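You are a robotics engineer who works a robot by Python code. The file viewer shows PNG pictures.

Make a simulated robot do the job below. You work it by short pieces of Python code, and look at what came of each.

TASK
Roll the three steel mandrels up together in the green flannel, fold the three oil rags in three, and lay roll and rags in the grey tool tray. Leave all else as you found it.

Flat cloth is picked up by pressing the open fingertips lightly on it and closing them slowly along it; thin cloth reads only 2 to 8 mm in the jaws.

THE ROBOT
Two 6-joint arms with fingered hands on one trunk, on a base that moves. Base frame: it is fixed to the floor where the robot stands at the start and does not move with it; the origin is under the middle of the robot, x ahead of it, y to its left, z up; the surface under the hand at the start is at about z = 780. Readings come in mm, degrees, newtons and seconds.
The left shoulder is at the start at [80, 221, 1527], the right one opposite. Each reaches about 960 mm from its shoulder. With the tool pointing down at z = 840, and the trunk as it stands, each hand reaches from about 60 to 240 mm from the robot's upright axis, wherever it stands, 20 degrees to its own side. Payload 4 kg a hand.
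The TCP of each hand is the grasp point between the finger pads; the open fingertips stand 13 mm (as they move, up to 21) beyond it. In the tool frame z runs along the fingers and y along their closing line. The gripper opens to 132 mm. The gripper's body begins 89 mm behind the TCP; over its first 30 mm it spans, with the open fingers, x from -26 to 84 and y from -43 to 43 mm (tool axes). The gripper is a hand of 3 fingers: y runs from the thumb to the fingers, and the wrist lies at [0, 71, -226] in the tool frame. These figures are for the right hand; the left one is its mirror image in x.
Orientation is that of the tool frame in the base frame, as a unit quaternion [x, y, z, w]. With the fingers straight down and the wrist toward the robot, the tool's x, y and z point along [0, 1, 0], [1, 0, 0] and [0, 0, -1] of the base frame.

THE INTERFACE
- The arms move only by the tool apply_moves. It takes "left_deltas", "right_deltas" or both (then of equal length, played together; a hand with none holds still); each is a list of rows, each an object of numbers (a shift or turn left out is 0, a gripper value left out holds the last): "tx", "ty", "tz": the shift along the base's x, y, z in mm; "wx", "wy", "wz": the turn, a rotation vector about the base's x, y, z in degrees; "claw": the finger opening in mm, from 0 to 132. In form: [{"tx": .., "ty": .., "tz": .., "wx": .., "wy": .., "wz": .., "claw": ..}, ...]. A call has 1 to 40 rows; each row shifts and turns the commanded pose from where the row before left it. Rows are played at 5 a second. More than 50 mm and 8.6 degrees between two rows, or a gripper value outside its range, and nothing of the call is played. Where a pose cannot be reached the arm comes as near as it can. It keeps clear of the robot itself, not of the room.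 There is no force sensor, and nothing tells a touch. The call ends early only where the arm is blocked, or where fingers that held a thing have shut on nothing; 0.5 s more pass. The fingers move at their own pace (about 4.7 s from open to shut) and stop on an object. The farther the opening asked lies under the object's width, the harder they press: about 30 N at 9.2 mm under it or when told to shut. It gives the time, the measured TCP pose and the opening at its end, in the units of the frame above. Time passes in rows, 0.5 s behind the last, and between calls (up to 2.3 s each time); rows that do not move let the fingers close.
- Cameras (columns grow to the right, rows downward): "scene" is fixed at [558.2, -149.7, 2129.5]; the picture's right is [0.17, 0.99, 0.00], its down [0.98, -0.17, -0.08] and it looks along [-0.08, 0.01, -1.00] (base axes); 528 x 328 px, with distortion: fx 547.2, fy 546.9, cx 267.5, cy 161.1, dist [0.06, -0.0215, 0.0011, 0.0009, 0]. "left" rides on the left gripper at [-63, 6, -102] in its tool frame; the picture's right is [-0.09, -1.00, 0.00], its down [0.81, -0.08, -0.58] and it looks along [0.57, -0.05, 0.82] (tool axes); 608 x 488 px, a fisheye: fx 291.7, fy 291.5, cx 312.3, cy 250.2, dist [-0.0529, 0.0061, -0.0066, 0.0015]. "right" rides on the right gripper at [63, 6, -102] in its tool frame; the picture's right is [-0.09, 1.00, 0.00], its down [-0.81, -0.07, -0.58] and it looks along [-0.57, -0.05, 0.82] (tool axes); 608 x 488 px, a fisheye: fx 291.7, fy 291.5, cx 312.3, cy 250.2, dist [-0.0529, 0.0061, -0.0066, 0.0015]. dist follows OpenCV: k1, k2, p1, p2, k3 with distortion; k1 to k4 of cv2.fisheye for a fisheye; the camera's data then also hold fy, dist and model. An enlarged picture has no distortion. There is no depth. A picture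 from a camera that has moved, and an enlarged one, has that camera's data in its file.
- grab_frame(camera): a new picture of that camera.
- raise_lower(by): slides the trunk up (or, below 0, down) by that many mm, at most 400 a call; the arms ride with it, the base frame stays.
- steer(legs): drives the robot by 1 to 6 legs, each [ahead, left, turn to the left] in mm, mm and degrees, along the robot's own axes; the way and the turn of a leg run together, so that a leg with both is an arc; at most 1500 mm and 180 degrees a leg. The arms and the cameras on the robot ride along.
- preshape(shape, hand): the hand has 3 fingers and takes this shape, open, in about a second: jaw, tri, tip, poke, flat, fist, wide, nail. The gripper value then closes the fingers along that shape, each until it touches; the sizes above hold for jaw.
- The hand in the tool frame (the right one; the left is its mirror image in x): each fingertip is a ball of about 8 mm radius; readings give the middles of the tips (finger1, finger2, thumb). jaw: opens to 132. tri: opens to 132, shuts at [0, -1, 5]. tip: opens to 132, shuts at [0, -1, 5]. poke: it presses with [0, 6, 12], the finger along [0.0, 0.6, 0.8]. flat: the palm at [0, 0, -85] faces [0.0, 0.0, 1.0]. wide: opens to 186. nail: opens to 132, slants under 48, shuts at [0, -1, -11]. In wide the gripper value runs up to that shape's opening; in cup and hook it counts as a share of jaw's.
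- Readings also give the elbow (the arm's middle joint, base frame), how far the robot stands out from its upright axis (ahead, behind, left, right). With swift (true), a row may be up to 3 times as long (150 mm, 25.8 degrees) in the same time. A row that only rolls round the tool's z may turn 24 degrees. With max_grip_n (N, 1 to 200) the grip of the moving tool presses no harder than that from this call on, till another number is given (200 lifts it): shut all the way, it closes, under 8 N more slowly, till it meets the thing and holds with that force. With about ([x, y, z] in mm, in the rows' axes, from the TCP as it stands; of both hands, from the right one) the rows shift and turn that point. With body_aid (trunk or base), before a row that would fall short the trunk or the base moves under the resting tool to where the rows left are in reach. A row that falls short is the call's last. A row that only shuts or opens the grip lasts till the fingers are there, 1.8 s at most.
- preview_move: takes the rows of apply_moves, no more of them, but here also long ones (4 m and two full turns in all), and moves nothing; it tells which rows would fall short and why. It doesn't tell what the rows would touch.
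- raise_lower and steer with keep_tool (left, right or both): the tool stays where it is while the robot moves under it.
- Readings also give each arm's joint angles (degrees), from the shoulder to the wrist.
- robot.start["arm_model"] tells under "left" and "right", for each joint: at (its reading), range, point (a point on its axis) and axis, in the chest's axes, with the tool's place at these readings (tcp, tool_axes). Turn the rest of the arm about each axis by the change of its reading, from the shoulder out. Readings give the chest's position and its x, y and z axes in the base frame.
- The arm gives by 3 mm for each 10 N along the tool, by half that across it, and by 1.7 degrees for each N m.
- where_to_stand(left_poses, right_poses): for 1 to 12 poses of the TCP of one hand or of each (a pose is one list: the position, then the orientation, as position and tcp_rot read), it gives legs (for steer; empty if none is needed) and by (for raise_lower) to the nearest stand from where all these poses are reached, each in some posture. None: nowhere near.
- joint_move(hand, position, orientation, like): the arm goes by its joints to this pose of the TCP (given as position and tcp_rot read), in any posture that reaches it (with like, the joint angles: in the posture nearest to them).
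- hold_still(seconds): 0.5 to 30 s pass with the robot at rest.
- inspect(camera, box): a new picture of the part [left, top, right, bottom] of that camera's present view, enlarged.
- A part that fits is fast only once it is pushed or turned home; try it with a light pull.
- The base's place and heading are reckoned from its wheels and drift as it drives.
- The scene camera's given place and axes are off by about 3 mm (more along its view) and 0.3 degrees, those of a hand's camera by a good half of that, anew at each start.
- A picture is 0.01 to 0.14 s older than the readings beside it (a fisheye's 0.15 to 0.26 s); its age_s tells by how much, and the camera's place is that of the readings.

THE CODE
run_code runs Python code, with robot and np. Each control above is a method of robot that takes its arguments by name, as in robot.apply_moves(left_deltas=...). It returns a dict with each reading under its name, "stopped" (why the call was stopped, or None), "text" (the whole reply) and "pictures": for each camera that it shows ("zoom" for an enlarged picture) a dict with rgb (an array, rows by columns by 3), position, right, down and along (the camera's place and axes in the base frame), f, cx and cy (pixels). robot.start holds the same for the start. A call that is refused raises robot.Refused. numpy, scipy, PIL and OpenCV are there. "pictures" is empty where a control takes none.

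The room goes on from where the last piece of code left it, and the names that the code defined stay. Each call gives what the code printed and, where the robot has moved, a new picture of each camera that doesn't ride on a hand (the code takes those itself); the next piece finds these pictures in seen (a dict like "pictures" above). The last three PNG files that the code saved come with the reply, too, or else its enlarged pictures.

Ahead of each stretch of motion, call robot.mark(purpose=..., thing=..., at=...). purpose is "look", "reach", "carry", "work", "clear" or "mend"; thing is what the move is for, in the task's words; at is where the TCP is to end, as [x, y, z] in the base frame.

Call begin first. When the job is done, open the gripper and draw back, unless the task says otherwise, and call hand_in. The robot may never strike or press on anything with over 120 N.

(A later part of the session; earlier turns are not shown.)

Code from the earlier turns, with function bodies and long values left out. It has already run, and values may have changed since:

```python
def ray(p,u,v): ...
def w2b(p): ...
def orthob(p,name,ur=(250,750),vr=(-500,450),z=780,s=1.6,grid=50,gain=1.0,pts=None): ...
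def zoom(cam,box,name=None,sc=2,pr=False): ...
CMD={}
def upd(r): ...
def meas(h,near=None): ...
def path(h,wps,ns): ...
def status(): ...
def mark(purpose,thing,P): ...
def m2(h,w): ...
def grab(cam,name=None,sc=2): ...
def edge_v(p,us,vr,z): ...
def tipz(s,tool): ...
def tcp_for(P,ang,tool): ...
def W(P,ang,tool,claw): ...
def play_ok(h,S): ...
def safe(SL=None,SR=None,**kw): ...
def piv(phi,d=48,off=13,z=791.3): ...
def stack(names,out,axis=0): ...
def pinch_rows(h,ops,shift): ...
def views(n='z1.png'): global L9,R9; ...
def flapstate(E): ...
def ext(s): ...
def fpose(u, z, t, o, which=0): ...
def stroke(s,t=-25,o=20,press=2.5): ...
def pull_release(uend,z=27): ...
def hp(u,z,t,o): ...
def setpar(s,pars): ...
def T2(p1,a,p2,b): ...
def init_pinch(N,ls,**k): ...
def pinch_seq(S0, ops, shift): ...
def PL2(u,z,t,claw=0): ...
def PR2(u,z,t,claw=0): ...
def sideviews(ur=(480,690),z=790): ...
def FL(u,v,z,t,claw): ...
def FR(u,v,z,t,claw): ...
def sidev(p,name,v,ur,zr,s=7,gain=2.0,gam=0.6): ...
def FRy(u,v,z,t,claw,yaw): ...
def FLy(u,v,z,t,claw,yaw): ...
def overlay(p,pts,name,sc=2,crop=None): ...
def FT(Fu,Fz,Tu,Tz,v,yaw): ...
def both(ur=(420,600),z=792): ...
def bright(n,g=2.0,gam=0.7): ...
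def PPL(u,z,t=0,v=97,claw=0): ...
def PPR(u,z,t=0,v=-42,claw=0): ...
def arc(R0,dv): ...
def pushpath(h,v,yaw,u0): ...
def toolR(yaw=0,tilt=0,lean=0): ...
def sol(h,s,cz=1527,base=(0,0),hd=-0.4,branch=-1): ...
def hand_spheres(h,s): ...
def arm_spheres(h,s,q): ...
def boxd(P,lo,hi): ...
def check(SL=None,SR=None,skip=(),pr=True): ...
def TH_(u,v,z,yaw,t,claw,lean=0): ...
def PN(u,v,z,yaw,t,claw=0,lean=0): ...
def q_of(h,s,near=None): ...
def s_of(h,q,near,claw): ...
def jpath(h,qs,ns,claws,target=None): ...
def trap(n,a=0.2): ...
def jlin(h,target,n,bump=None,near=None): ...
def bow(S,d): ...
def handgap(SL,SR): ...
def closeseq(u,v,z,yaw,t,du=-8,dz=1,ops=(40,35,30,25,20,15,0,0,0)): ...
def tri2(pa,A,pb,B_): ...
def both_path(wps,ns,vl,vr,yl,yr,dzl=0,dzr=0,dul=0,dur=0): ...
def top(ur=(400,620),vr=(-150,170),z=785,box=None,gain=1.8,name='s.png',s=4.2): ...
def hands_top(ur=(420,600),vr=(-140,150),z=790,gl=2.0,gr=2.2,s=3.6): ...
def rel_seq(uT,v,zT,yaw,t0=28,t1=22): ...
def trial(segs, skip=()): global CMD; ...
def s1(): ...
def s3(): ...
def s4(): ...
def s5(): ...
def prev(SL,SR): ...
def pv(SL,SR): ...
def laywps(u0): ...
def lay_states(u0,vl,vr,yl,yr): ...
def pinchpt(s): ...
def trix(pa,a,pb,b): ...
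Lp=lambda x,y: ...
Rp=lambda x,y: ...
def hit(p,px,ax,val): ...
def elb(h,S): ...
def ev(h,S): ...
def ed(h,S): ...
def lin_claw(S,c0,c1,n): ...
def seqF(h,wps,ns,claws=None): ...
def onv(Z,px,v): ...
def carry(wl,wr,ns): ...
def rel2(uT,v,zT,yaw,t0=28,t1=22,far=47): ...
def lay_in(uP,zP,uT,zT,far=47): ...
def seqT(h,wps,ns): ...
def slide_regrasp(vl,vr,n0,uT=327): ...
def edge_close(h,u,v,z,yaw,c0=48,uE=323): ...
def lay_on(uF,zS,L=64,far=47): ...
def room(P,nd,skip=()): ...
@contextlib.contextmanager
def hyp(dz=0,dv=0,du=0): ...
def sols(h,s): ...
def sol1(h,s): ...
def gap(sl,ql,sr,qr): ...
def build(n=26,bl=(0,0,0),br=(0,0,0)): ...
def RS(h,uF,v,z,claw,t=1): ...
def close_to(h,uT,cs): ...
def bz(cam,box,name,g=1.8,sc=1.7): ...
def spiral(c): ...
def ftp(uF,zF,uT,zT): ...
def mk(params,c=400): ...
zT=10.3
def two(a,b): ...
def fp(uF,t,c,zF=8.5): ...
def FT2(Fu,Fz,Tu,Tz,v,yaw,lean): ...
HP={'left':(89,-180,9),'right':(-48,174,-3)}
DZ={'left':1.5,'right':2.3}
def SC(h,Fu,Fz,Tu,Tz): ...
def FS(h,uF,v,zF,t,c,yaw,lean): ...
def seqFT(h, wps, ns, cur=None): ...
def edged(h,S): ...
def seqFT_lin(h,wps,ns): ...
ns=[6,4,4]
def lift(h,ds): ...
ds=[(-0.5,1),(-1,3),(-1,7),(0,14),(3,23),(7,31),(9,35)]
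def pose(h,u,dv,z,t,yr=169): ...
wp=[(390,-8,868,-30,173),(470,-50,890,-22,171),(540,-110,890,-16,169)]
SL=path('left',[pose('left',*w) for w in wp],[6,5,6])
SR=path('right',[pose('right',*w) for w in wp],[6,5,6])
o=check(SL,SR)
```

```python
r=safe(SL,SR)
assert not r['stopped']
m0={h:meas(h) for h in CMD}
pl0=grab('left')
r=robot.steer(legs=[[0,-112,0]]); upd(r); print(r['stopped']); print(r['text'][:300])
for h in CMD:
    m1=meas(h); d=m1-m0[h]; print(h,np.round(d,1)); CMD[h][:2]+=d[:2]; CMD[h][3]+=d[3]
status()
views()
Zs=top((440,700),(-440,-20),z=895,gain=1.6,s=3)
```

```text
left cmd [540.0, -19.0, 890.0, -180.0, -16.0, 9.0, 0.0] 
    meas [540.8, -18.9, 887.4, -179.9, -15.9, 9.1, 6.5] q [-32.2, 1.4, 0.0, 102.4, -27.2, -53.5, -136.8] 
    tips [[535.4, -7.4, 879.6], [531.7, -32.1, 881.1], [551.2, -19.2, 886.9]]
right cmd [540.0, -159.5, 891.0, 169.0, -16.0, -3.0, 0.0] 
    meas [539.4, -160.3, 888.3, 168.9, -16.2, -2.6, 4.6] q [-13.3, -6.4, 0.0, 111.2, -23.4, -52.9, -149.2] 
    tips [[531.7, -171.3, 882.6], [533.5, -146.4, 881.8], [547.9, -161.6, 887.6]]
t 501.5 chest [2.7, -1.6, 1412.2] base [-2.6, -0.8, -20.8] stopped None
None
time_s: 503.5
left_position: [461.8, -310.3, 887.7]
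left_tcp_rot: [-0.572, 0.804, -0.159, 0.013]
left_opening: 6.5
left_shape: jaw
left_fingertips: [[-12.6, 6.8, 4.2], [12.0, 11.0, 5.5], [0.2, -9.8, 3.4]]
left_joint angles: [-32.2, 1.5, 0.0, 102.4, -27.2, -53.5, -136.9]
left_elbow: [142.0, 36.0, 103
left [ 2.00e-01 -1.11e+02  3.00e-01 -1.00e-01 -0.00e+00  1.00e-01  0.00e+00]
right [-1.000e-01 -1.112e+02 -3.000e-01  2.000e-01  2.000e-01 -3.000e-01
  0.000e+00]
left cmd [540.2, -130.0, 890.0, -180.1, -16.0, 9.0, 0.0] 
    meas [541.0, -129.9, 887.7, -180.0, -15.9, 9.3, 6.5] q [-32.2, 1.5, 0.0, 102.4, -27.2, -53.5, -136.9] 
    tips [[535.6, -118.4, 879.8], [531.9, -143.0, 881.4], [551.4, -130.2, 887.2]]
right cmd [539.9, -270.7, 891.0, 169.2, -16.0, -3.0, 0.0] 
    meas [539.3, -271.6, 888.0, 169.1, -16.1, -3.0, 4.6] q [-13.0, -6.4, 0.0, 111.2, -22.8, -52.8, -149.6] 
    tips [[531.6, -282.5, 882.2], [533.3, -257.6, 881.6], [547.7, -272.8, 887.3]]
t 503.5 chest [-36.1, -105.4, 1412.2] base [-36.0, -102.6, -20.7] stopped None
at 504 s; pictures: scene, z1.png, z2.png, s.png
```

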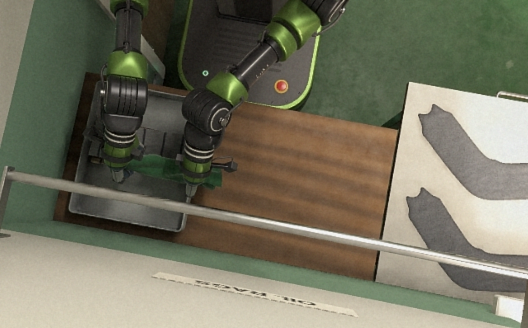

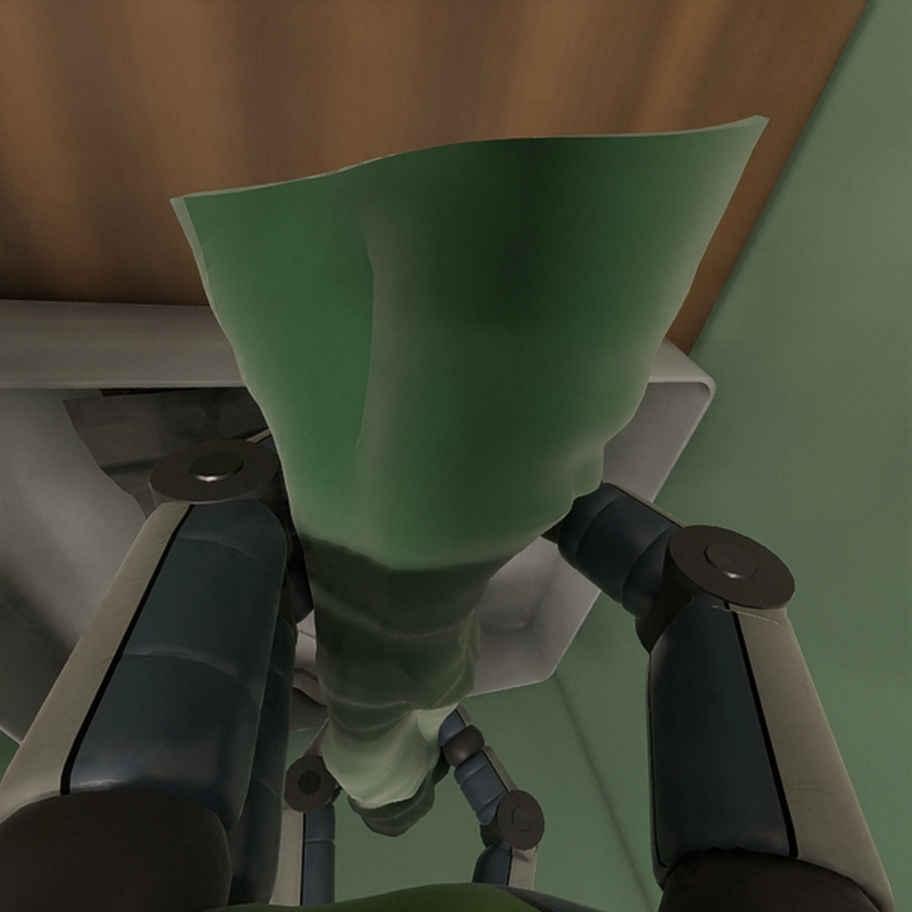

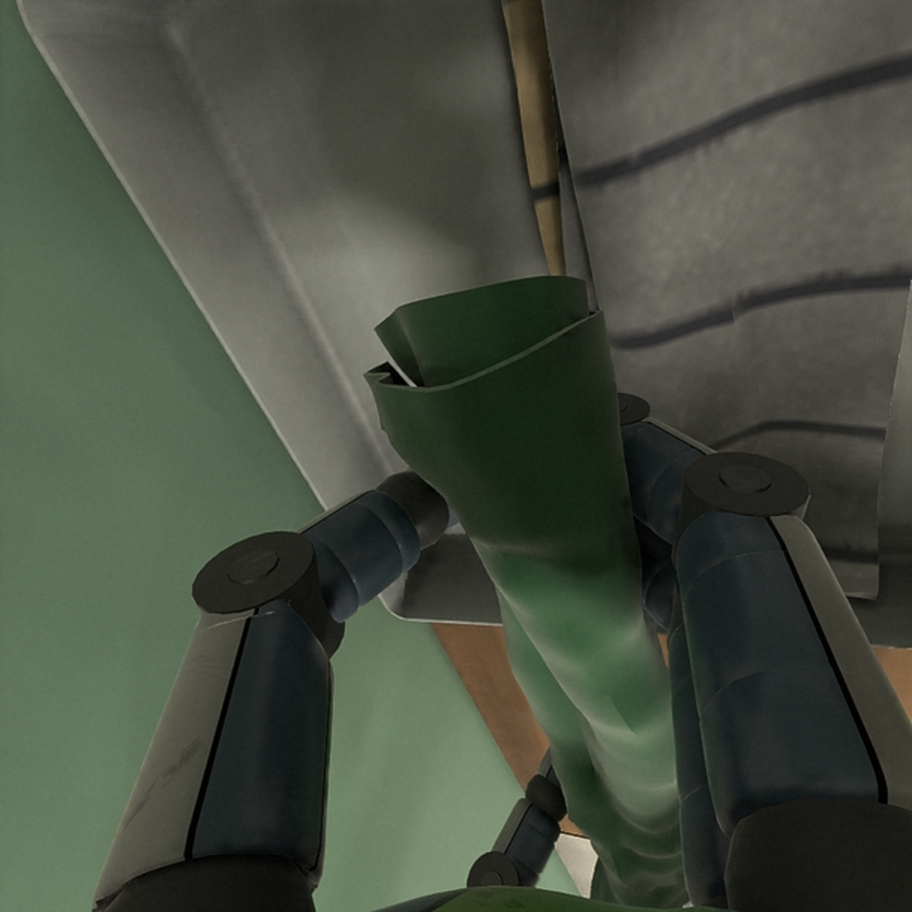

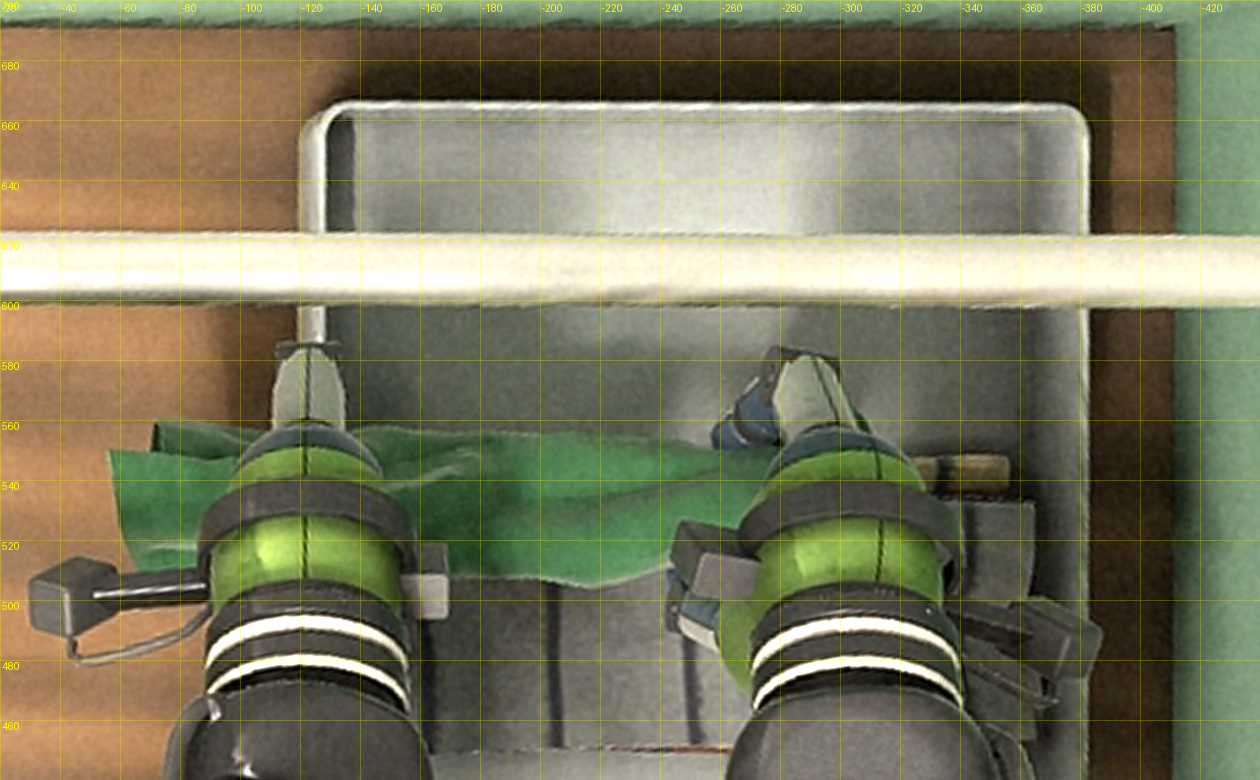

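```python
pl=grab('left'); pr=grab('right')
orthob(pl,'ol.png',ur=(440,700),vr=(-240,-40),z=832,s=3.2,grid=10,gain=2)
orthob(pr,'or.png',ur=(440,700),vr=(-440,-240),z=832,s=3.2,grid=10,gain=2.4)
stack(['ol.png','or.png'],'o.png',1)
print(np.round(w2b(pl['position'])),np.round(w2b(pr['position'])))
Za=zoom('left',[130,60,490,420]); Zb=zoom('right',[120,60,480,420]); k=Za['rgb'].shape[1]/912
def onz(Z,px,z):
    o=w2b(Z['position']); d=w2b(ray(Z,px[0]*k,px[1]*k)); return np.round(o+d*(z-o[2])/d[2],1)
for z in (885,900,915,930): print(z,onz(Za,(768,120),z),onz(Za,(172,199),z),onz(Zb,(375,328),z),onz(Zb,(480,282),z),onz(Zb,(585,280),z))
```

```text
[508. -52. 973.] [ 493. -332.  980.]
885 [586.8 -56.3 885. ] [490.  -75.5 885. ] [ 558.9 -310.5  885. ] [ 531.2 -314.2  885. ] [ 510.9 -309.9  885. ]
900 [573.4 -55.5 900. ] [493.1 -71.5 900. ] [ 548.5 -313.8  900. ] [ 525.2 -317.   900. ] [ 508.  -313.3  900. ]
915 [560.  -54.8 915. ] [496.1 -67.4 915. ] [ 538.1 -317.1  915. ] [ 519.1 -319.7  915. ] [ 505.2 -316.7  915. ]
930 [546.6 -54.  930. ] [499.2 -63.4 930. ] [ 527.7 -320.4  930. ] [ 513.1 -322.4  930. ] [ 502.3 -320.1  930. ]
at 504 s; pictures: ol.png, or.png, o.png
```

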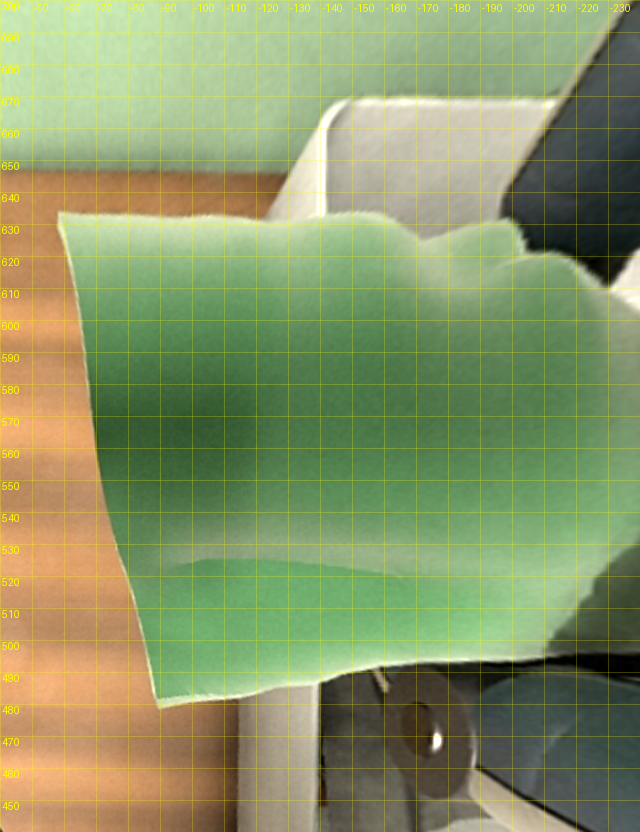

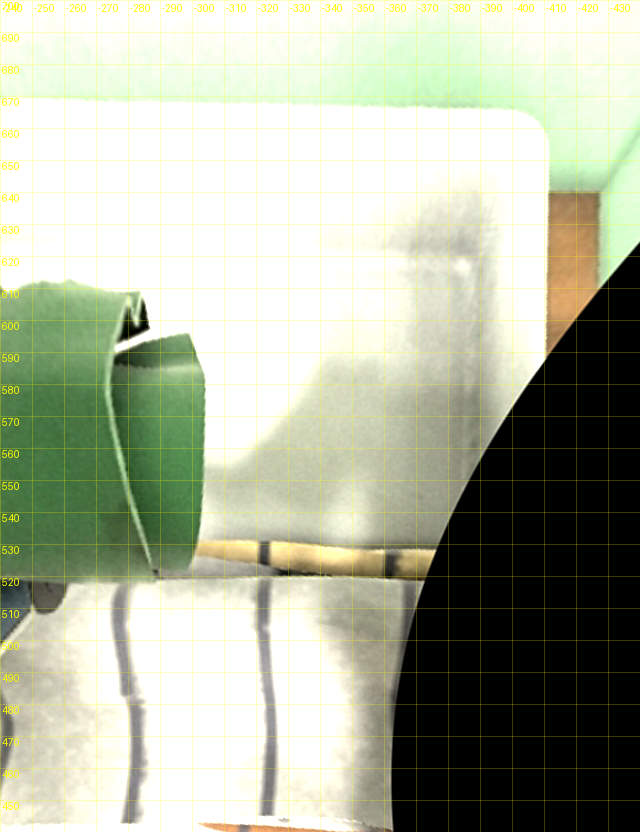

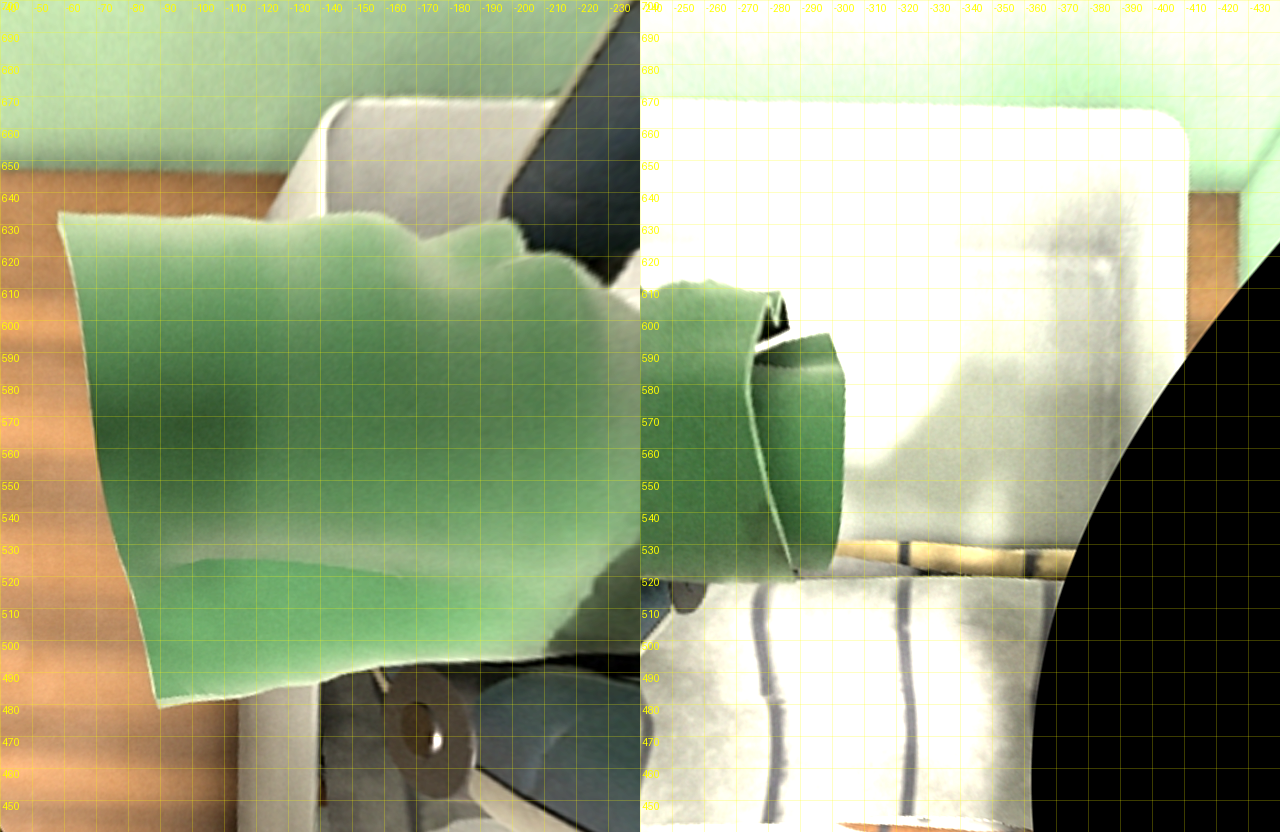

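```python
def room(P,nd,skip=()):
    o={'tips':(P[:nd,2]-P[:nd,3]).min()-783.5,'wall':(700-P[:,0]-P[:,3]).min(),'rwall':(P[:,1]-P[:,3]+462).min(),'rail':boxd(P,(590,-400,1203),(614,560,1225))}
    o['trayF']=boxd(P,(664,-411,781),(669,-139,834)); o['trayL']=boxd(P,(344,-143,781),(669,-138,834)); o['trayR']=boxd(P,(344,-411,781),(669,-406,834)); o['stack']=min(boxd(P,(435,-400,781),(530,-145,824)),boxd(P,(435,-400,781),(547,-145,798)))
    return o
def P2(h,u,z,t,dv=-86):
    s=B0[h].copy(); s[0]=u; s[1]+=dv; s[2]=z+(0 if h=='left' else -0.5); s[4]=t; 
    if h=='right': s[3]=168
    return s
B0={h:CMD[h].copy() for h in CMD}
SL=path('left',[P2('left',607,880,-14),P2('left',611,840,-13),P2('left',611,804,-12)],[6,4,5]); SR=path('right',[P2('right',607,880,-14),P2('right',611,840,-13),P2('right',611,804,-12)],[6,4,5])
o=check(SL,SR); print(pv(SL,SR))
assert pv(SL,SR)=='OK' and o['right rwall'][0]>10
r=safe(SL,SR)
views()
Zs=top((480,700),(-440,-100),z=805,gain=1.8,s=3.6)
```

```text
left end q [-35, 21, 64, -35, -41, -123]
right end q [1, 5, 85, -10, -39, -163]
left {'tips': (4, 14), 'wall': (44, 12), 'trayF': (14, 14), 'trayL': (38, 1), 'stack': (23, 14), 'margin': (35, 0), '|q5|': (41, 14), '-dq': (-6, 3), 'minu': (353, 0)}
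right {'tips': (5, 14), 'wall': (45, 13), 'rwall': (17, 12), 'trayF': (15, 14), 'trayR': (31, 14), 'stack': (21, 14), 'margin': (7, 7), '|q5|': (39, 14), '-dq': (-4, 2), 'minu': (353, 0)}
hands (33, 3)
OK
left cmd [611.0, -216.0, 804.0, -180.1, -12.0, 9.0, 0.0] 
    meas [611.6, -217.0, 801.6, -179.9, -12.0, 8.9, 6.5] q [-35.3, 20.8, 0.0, 64.1, -34.9, -41.2, -122.8] 
    tips [[605.8, -205.4, 794.2], [602.0, -230.1, 795.9], [621.9, -217.4, 800.4]]
right cmd [611.0, -356.7, 803.5, 168.0, -12.0, -3.0, 0.0] 
    meas [609.9, -358.5, 799.9, 168.1, -12.2, -3.0, 4.3] q [1.5, 4.7, 0.0, 85.8, -10.2, -38.8, -163.3] 
    tips [[601.7, -369.3, 794.5], [603.8, -344.4, 794.1], [618.3, -359.9, 798.6]]
t 507.4 chest [-35.7, -107.4, 1412.2] base [-36.0, -102.6, -20.7] stopped None
at 507 s; pictures: scene, z1.png, z2.png, s.png
```

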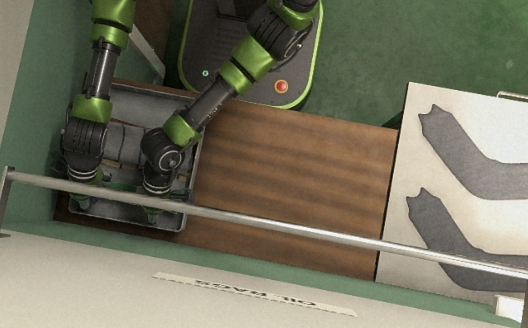

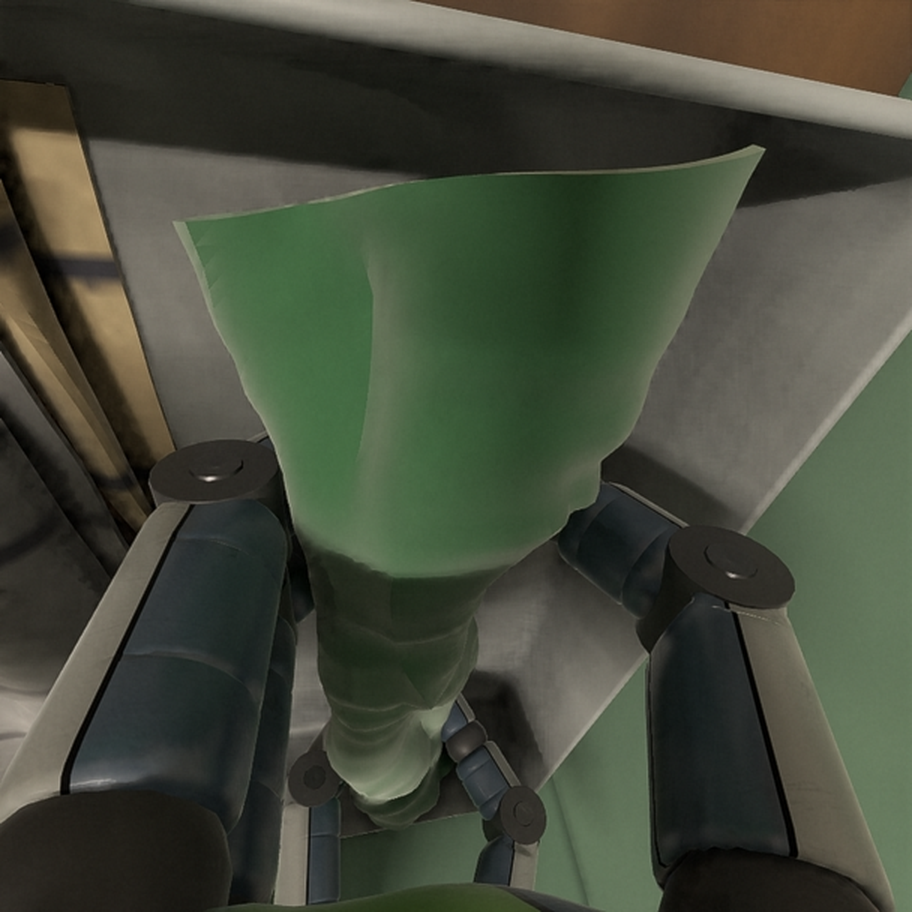

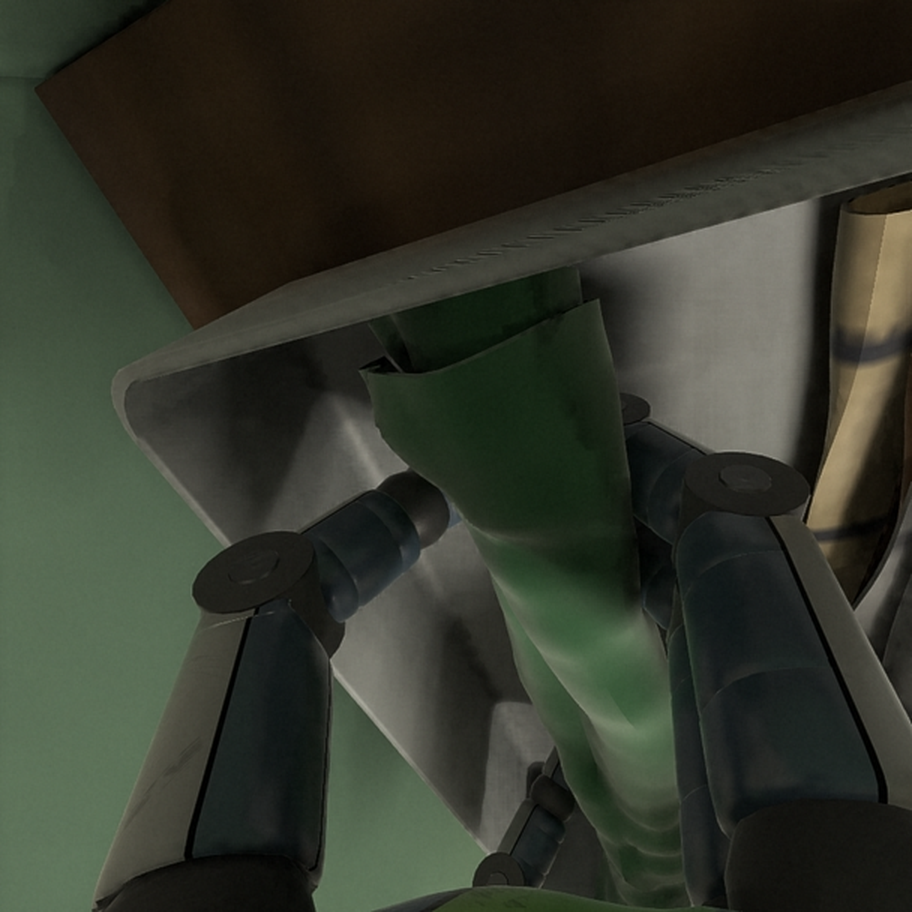

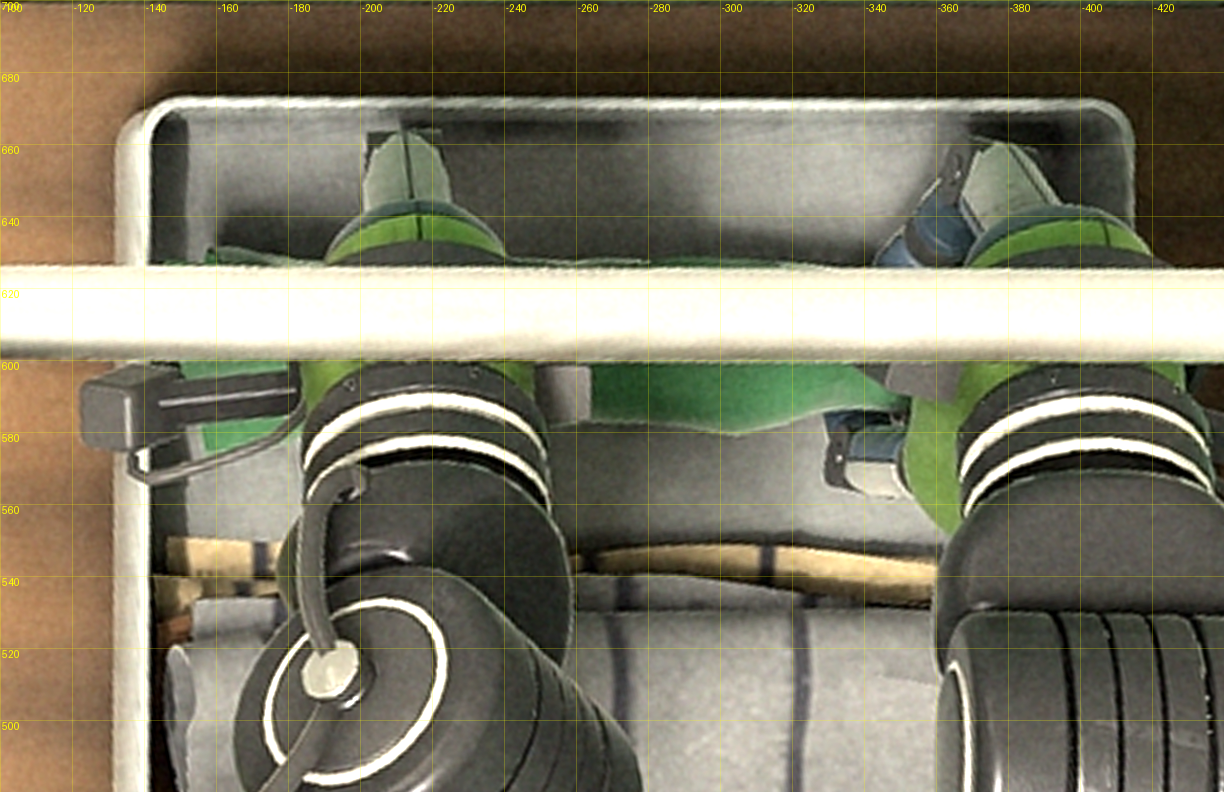

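```python
base=[dict(l=22,cc=.5,bc=.25,fc=.9,ct=.35,bb=.15),dict(l=24,cc=.7,bc=.45,fc=1.2,ct=.45,bb=.3),dict(l=18,cc=.4,bc=.15,fc=.7,ct=.3,bb=.1)]
S=mk(base*2,395); S.hcur=np.array(ftp(350,12,452,zT))
S.run([(.25,ftp(345,9,440,zT)),(.5,ftp(316,9,400,zT)),(.3,ftp(315,-11,390,zT)),(.4,ftp(315,-11,365,zT)),(.35,ftp(315,-10,348,zT)),(.35,ftp(315,-6,335,zT)),(.3,ftp(314,2,333,zT+5)),(.5,[330,50,-36,5]),(.6,[500,50,-12,5])],snap=False)
S.run([(.4,two(fp(504,-12,5,10),fp(487,-12,5,10))),(.5,two(fp(494,-10,20,9.5),fp(487,-13,20,9.5))),(.5,two(fp(484,-8,36,9.5),fp(487,-14,36,9.5))),(.5,two(fp(474,-6,52,9.5),fp(478,-11,50,9.5))),(.3,two(fp(473,-6,54,14),fp(474,-9,54,14))),(.6,two(fp(470,-6,56,60),fp(471,-8,56,60))),(.4,two(fp(470,-6,56,90),fp(471,-8,56,90)))])
print(S.wind(),np.round(S.bp[:,:,0]).tolist(),np.round(S.x[:,:,0].min(1)),np.round(S.x[:,:,0].max(1))); S.draw('m.png',sc=2,Wd=115,H=80)
```

```text
[-1.84 -1.5  -1.82 -1.63 -1.62 -1.6 ] [[494.0, 518.0, 515.0], [512.0, 502.0, 516.0], [497.0, 519.0, 515.0], [502.0, 528.0, 515.0], [496.0, 523.0, 510.0], [517.0, 530.0, 504.0]] [478. 454. 477. 472. 475. 471.] [560. 532. 560. 554. 559. 562.]
at 507 s; pictures: m.png
```

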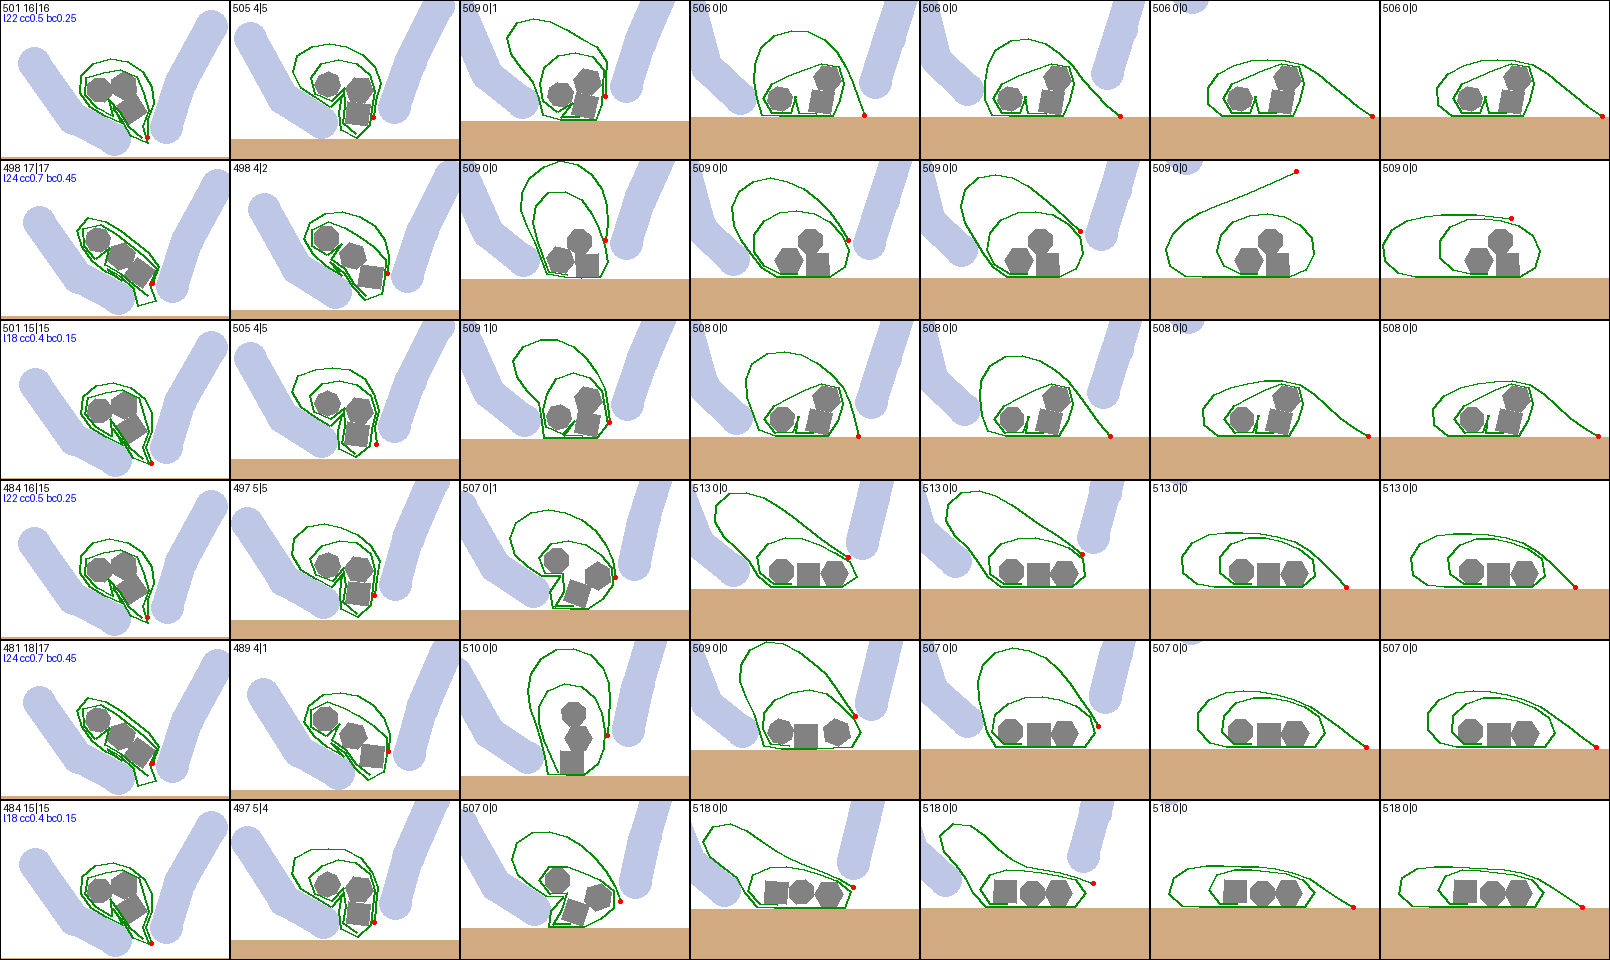

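```python
out=[]
for h,zF,cE in (('left',796.3,56),('right',796.2,50)):
    s=CMD[h]; f=s[:3]+toolR(*s[3:6])@np.array((0,3+8,5)); S=[]
    cs=np.linspace(12,cE,12)
    for c in cs:
        g=(c-6)/(cE-6); uF=f[0]+((571 if h=='left' else 575)-f[0])*g
        S.append(FS(h,uF,f[1]+(0 if h=='left' else 4*g),zF,-12+4*g,c,s[3],s[5]))
    out.append(np.array(S))
SL,SR=out
o=check(SL,SR); print(pv(SL,SR)); print(np.round(SL[[0,-1]],1),np.round(SR[[0,-1]],1))
```

```text
left end q [-34, 22, 64, -28, -44, -129]
right end q [2, 7, 86, -8, -45, -165]
left {'tips': (3, 11), 'wall': (31, 11), 'trayF': (4, 11), 'trayL': (39, 0), 'stack': (4, 11), 'margin': (43, 11), '|q5|': (42, 1), '-dq': (-1, 0), 'minu': (434, 0)}
right {'tips': (4, 0), 'wall': (33, 11), 'rwall': (15, 11), 'trayF': (6, 11), 'trayR': (27, 10), 'stack': (5, 11), 'margin': (7, 11), '|q5|': (40, 0), '-dq': (-1, 0), 'minu': (434, 0)}
hands (36, 0)
OK
[[ 610.4 -215.9  803.9 -180.1  -11.5    9.    12. ]
 [ 606.  -215.6  806.1 -180.1   -8.     9.    56. ]] [[ 610.3 -356.8  803.9  168.   -11.5   -3.    12. ]
 [ 606.2 -357.5  805.7  168.    -8.    -3.    50. ]]
at 507 s; pictures: scene
```

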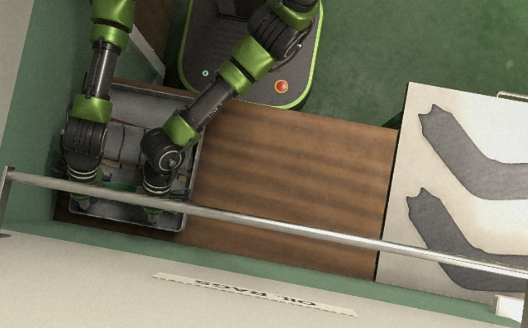

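```python
mark('clear','flannel roll with the mandrels',SL[-1])
r=safe(SL,SR)
Za=bz('left',[130,40,490,400],'z1.png',1.5,1.5); Zb=bz('right',[120,40,480,400],'z2.png',2.0,1.5)
Zs=top((480,700),(-440,-100),z=795,gain=1.8,s=3.6)
```

```text
left cmd [606.0, -215.6, 806.1, -180.1, -8.0, 9.0, 56.0] 
    meas [607.0, -217.2, 806.5, -179.9, -8.1, 9.3, 56.7] q [-34.4, 21.8, 0.0, 64.5, -28.6, -44.2, -128.2] 
    tips [[569.6, -207.4, 793.3], [572.7, -231.5, 798.3], [644.1, -217.5, 808.3]]
right cmd [606.2, -357.5, 805.7, 168.0, -8.0, -3.0, 50.0] 
    meas [604.5, -358.4, 803.8, 168.0, -7.9, -2.9, 51.6] q [1.9, 6.3, 0.0, 85.8, -7.9, -44.6, -165.5] 
    tips [[568.4, -361.8, 793.5], [575.9, -339.4, 795.0], [638.2, -365.1, 804.4]]
t 510.4 chest [-36.7, -106.8, 1412.3] base [-36.0, -102.6, -20.7] stopped None
at 510 s; pictures: scene, z1.png, z2.png, s.png
```

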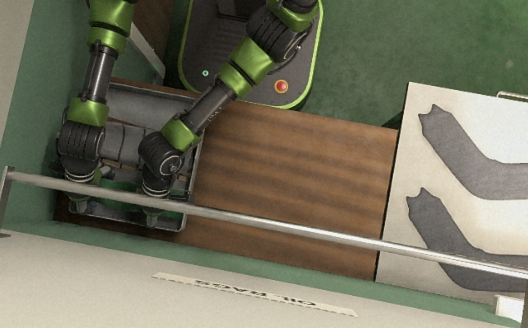

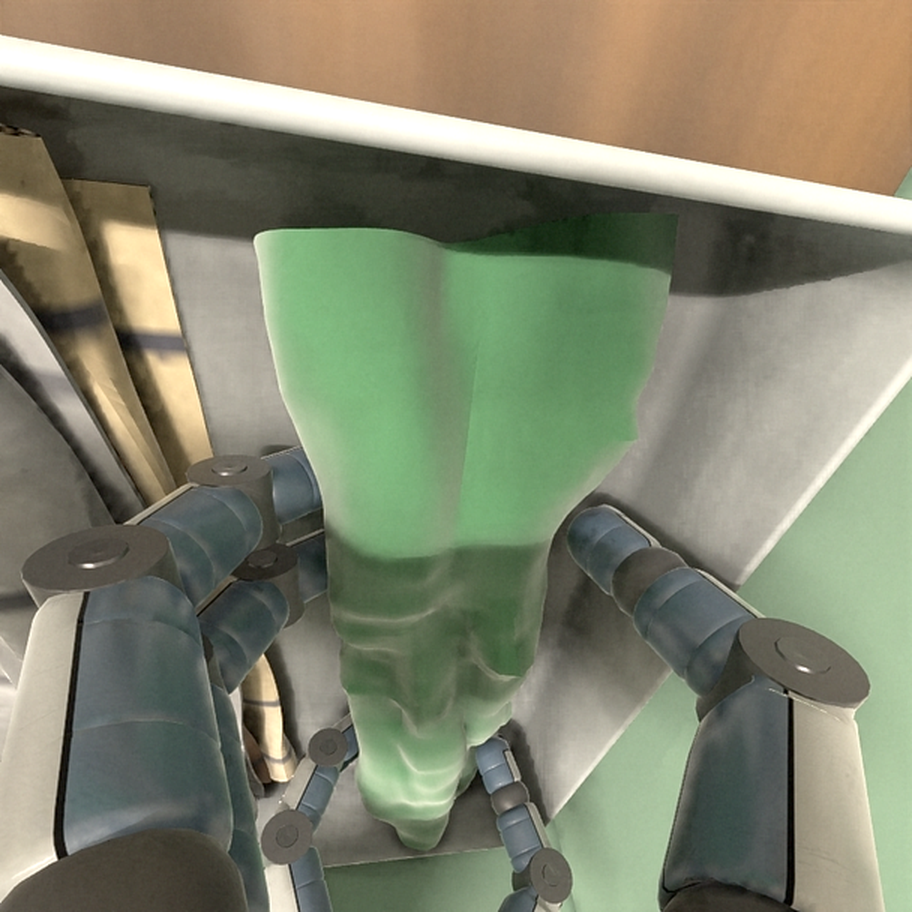

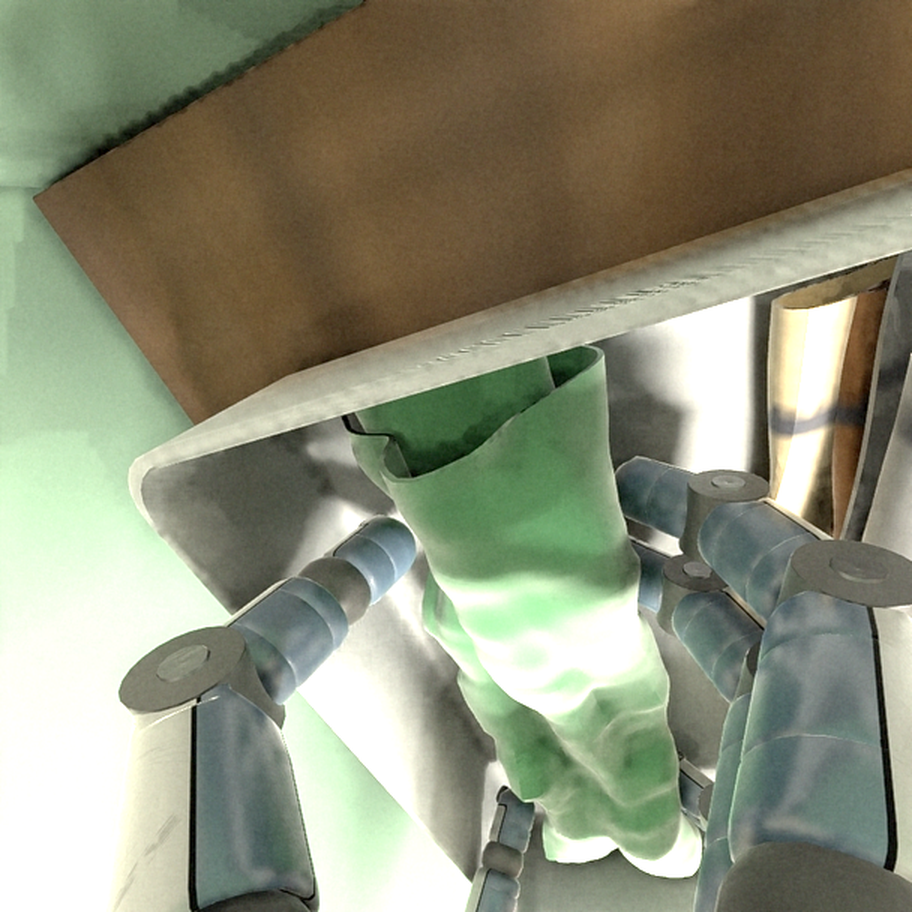

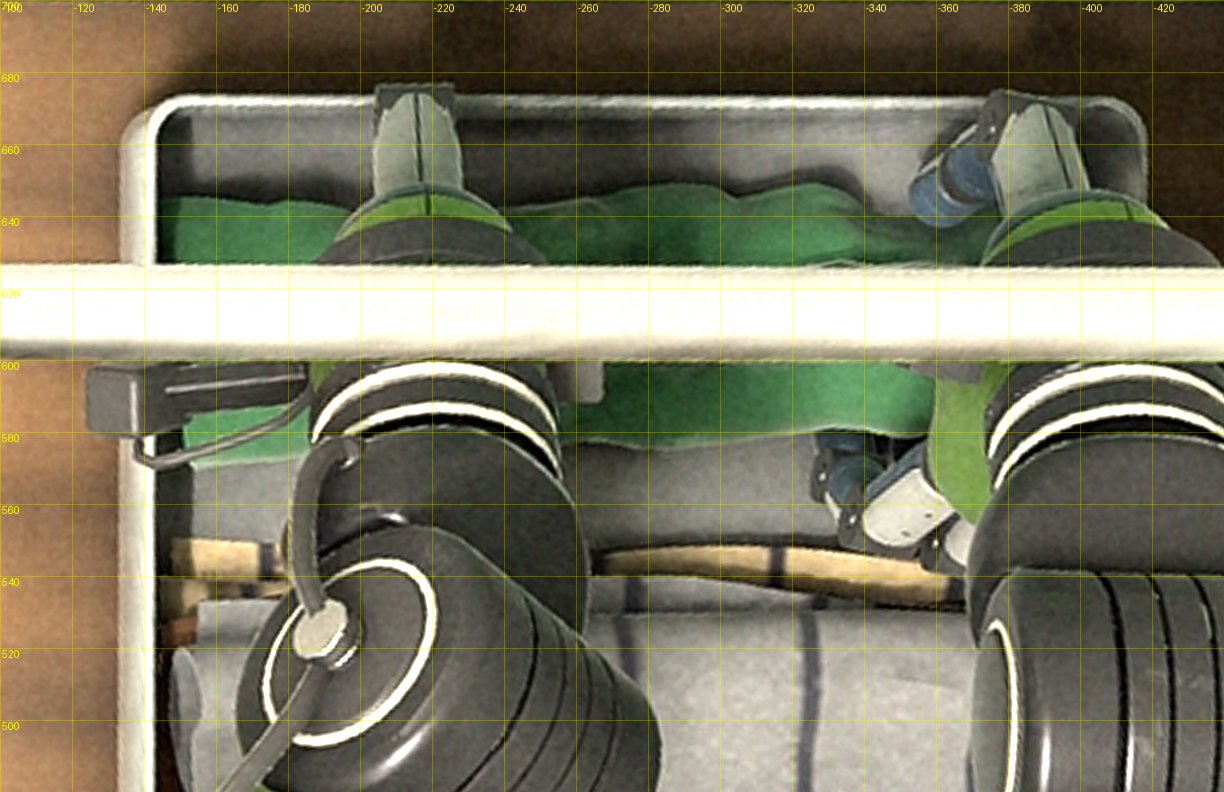

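```python
out=[]
for h in ('left','right'):
    s0=CMD[h]; S=[]
    for du,dz,dc in ((-1.5,5,3),(-3.5,13,7),(-5,25,11),(-6,42,14),(-9,64,17),(-15,86,20),(-22,100,20)):
        s=s0.copy(); s[0]+=du; s[2]+=dz; s[6]+=dc; s[1]+=dz*(0.12 if h=='left' else 0.14); S.append(s)
    out.append(np.array(S))
SL,SR=out
o=check(SL,SR); assert pv(SL,SR)=='OK' and min(v[0] for k,v in o.items() if 'tray' in k or 'stack' in k)>2
mark('clear','flannel roll with the mandrels',SL[-1])
r=safe(SL,SR)
pl=grab('left'); pr=grab('right')
Za=bz('left',[130,20,490,380],'z1.png',1.5,1.5); Zb=bz('right',[120,20,480,380],'z2.png',1.8,1.5)
Zs=top((480,700),(-440,-100),z=795,gain=1.8,s=3.6)
```

```text
left end q [-35, 17, 87, -22, -61, -139]
right end q [0, 5, 105, -8, -62, -166]
left {'tips': (8, 0), 'wall': (32, 0), 'trayF': (6, 0), 'trayL': (44, 0), 'stack': (7, 0), 'margin': (33, 6), '|q5|': (45, 0), '-dq': (-5, 4), 'minu': (420, 6)}
right {'tips': (9, 0), 'wall': (34, 0), 'rwall': (16, 0), 'trayF': (9, 0), 'trayR': (29, 0), 'stack': (8, 0), 'margin': (6, 6), '|q5|': (45, 0), '-dq': (-4, 5), 'minu': (420, 6)}
hands (39, 6)
left cmd [584.0, -203.6, 906.1, -180.1, -8.0, 9.0, 76.0] 
    meas [584.0, -204.5, 904.2, -179.9, -8.0, 9.2, 74.8] q [-34.8, 17.1, 0.0, 87.7, -22.7, -61.3, -137.9] 
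    tips [[539.7, -194.2, 890.9], [539.7, -218.9, 895.0], [630.7, -204.3, 907.0]]
right cmd [584.2, -343.5, 905.7, 168.0, -8.0, -3.0, 70.0] 
    meas [582.5, -344.7, 903.6, 167.9, -8.0, -2.9, 69.1] q [0.0, 3.9, 0.0, 105.5, -7.9, -61.7, -166.1] 
    tips [[538.4, -347.4, 891.3], [545.5, -323.9, 892.9], [625.7, -354.2, 906.1]]
t 512.6 chest [-36.3, -107.0, 1412.2] base [-36.0, -102.6, -20.7] stopped None
at 513 s; pictures: scene, z1.png, z2.png, s.png
```

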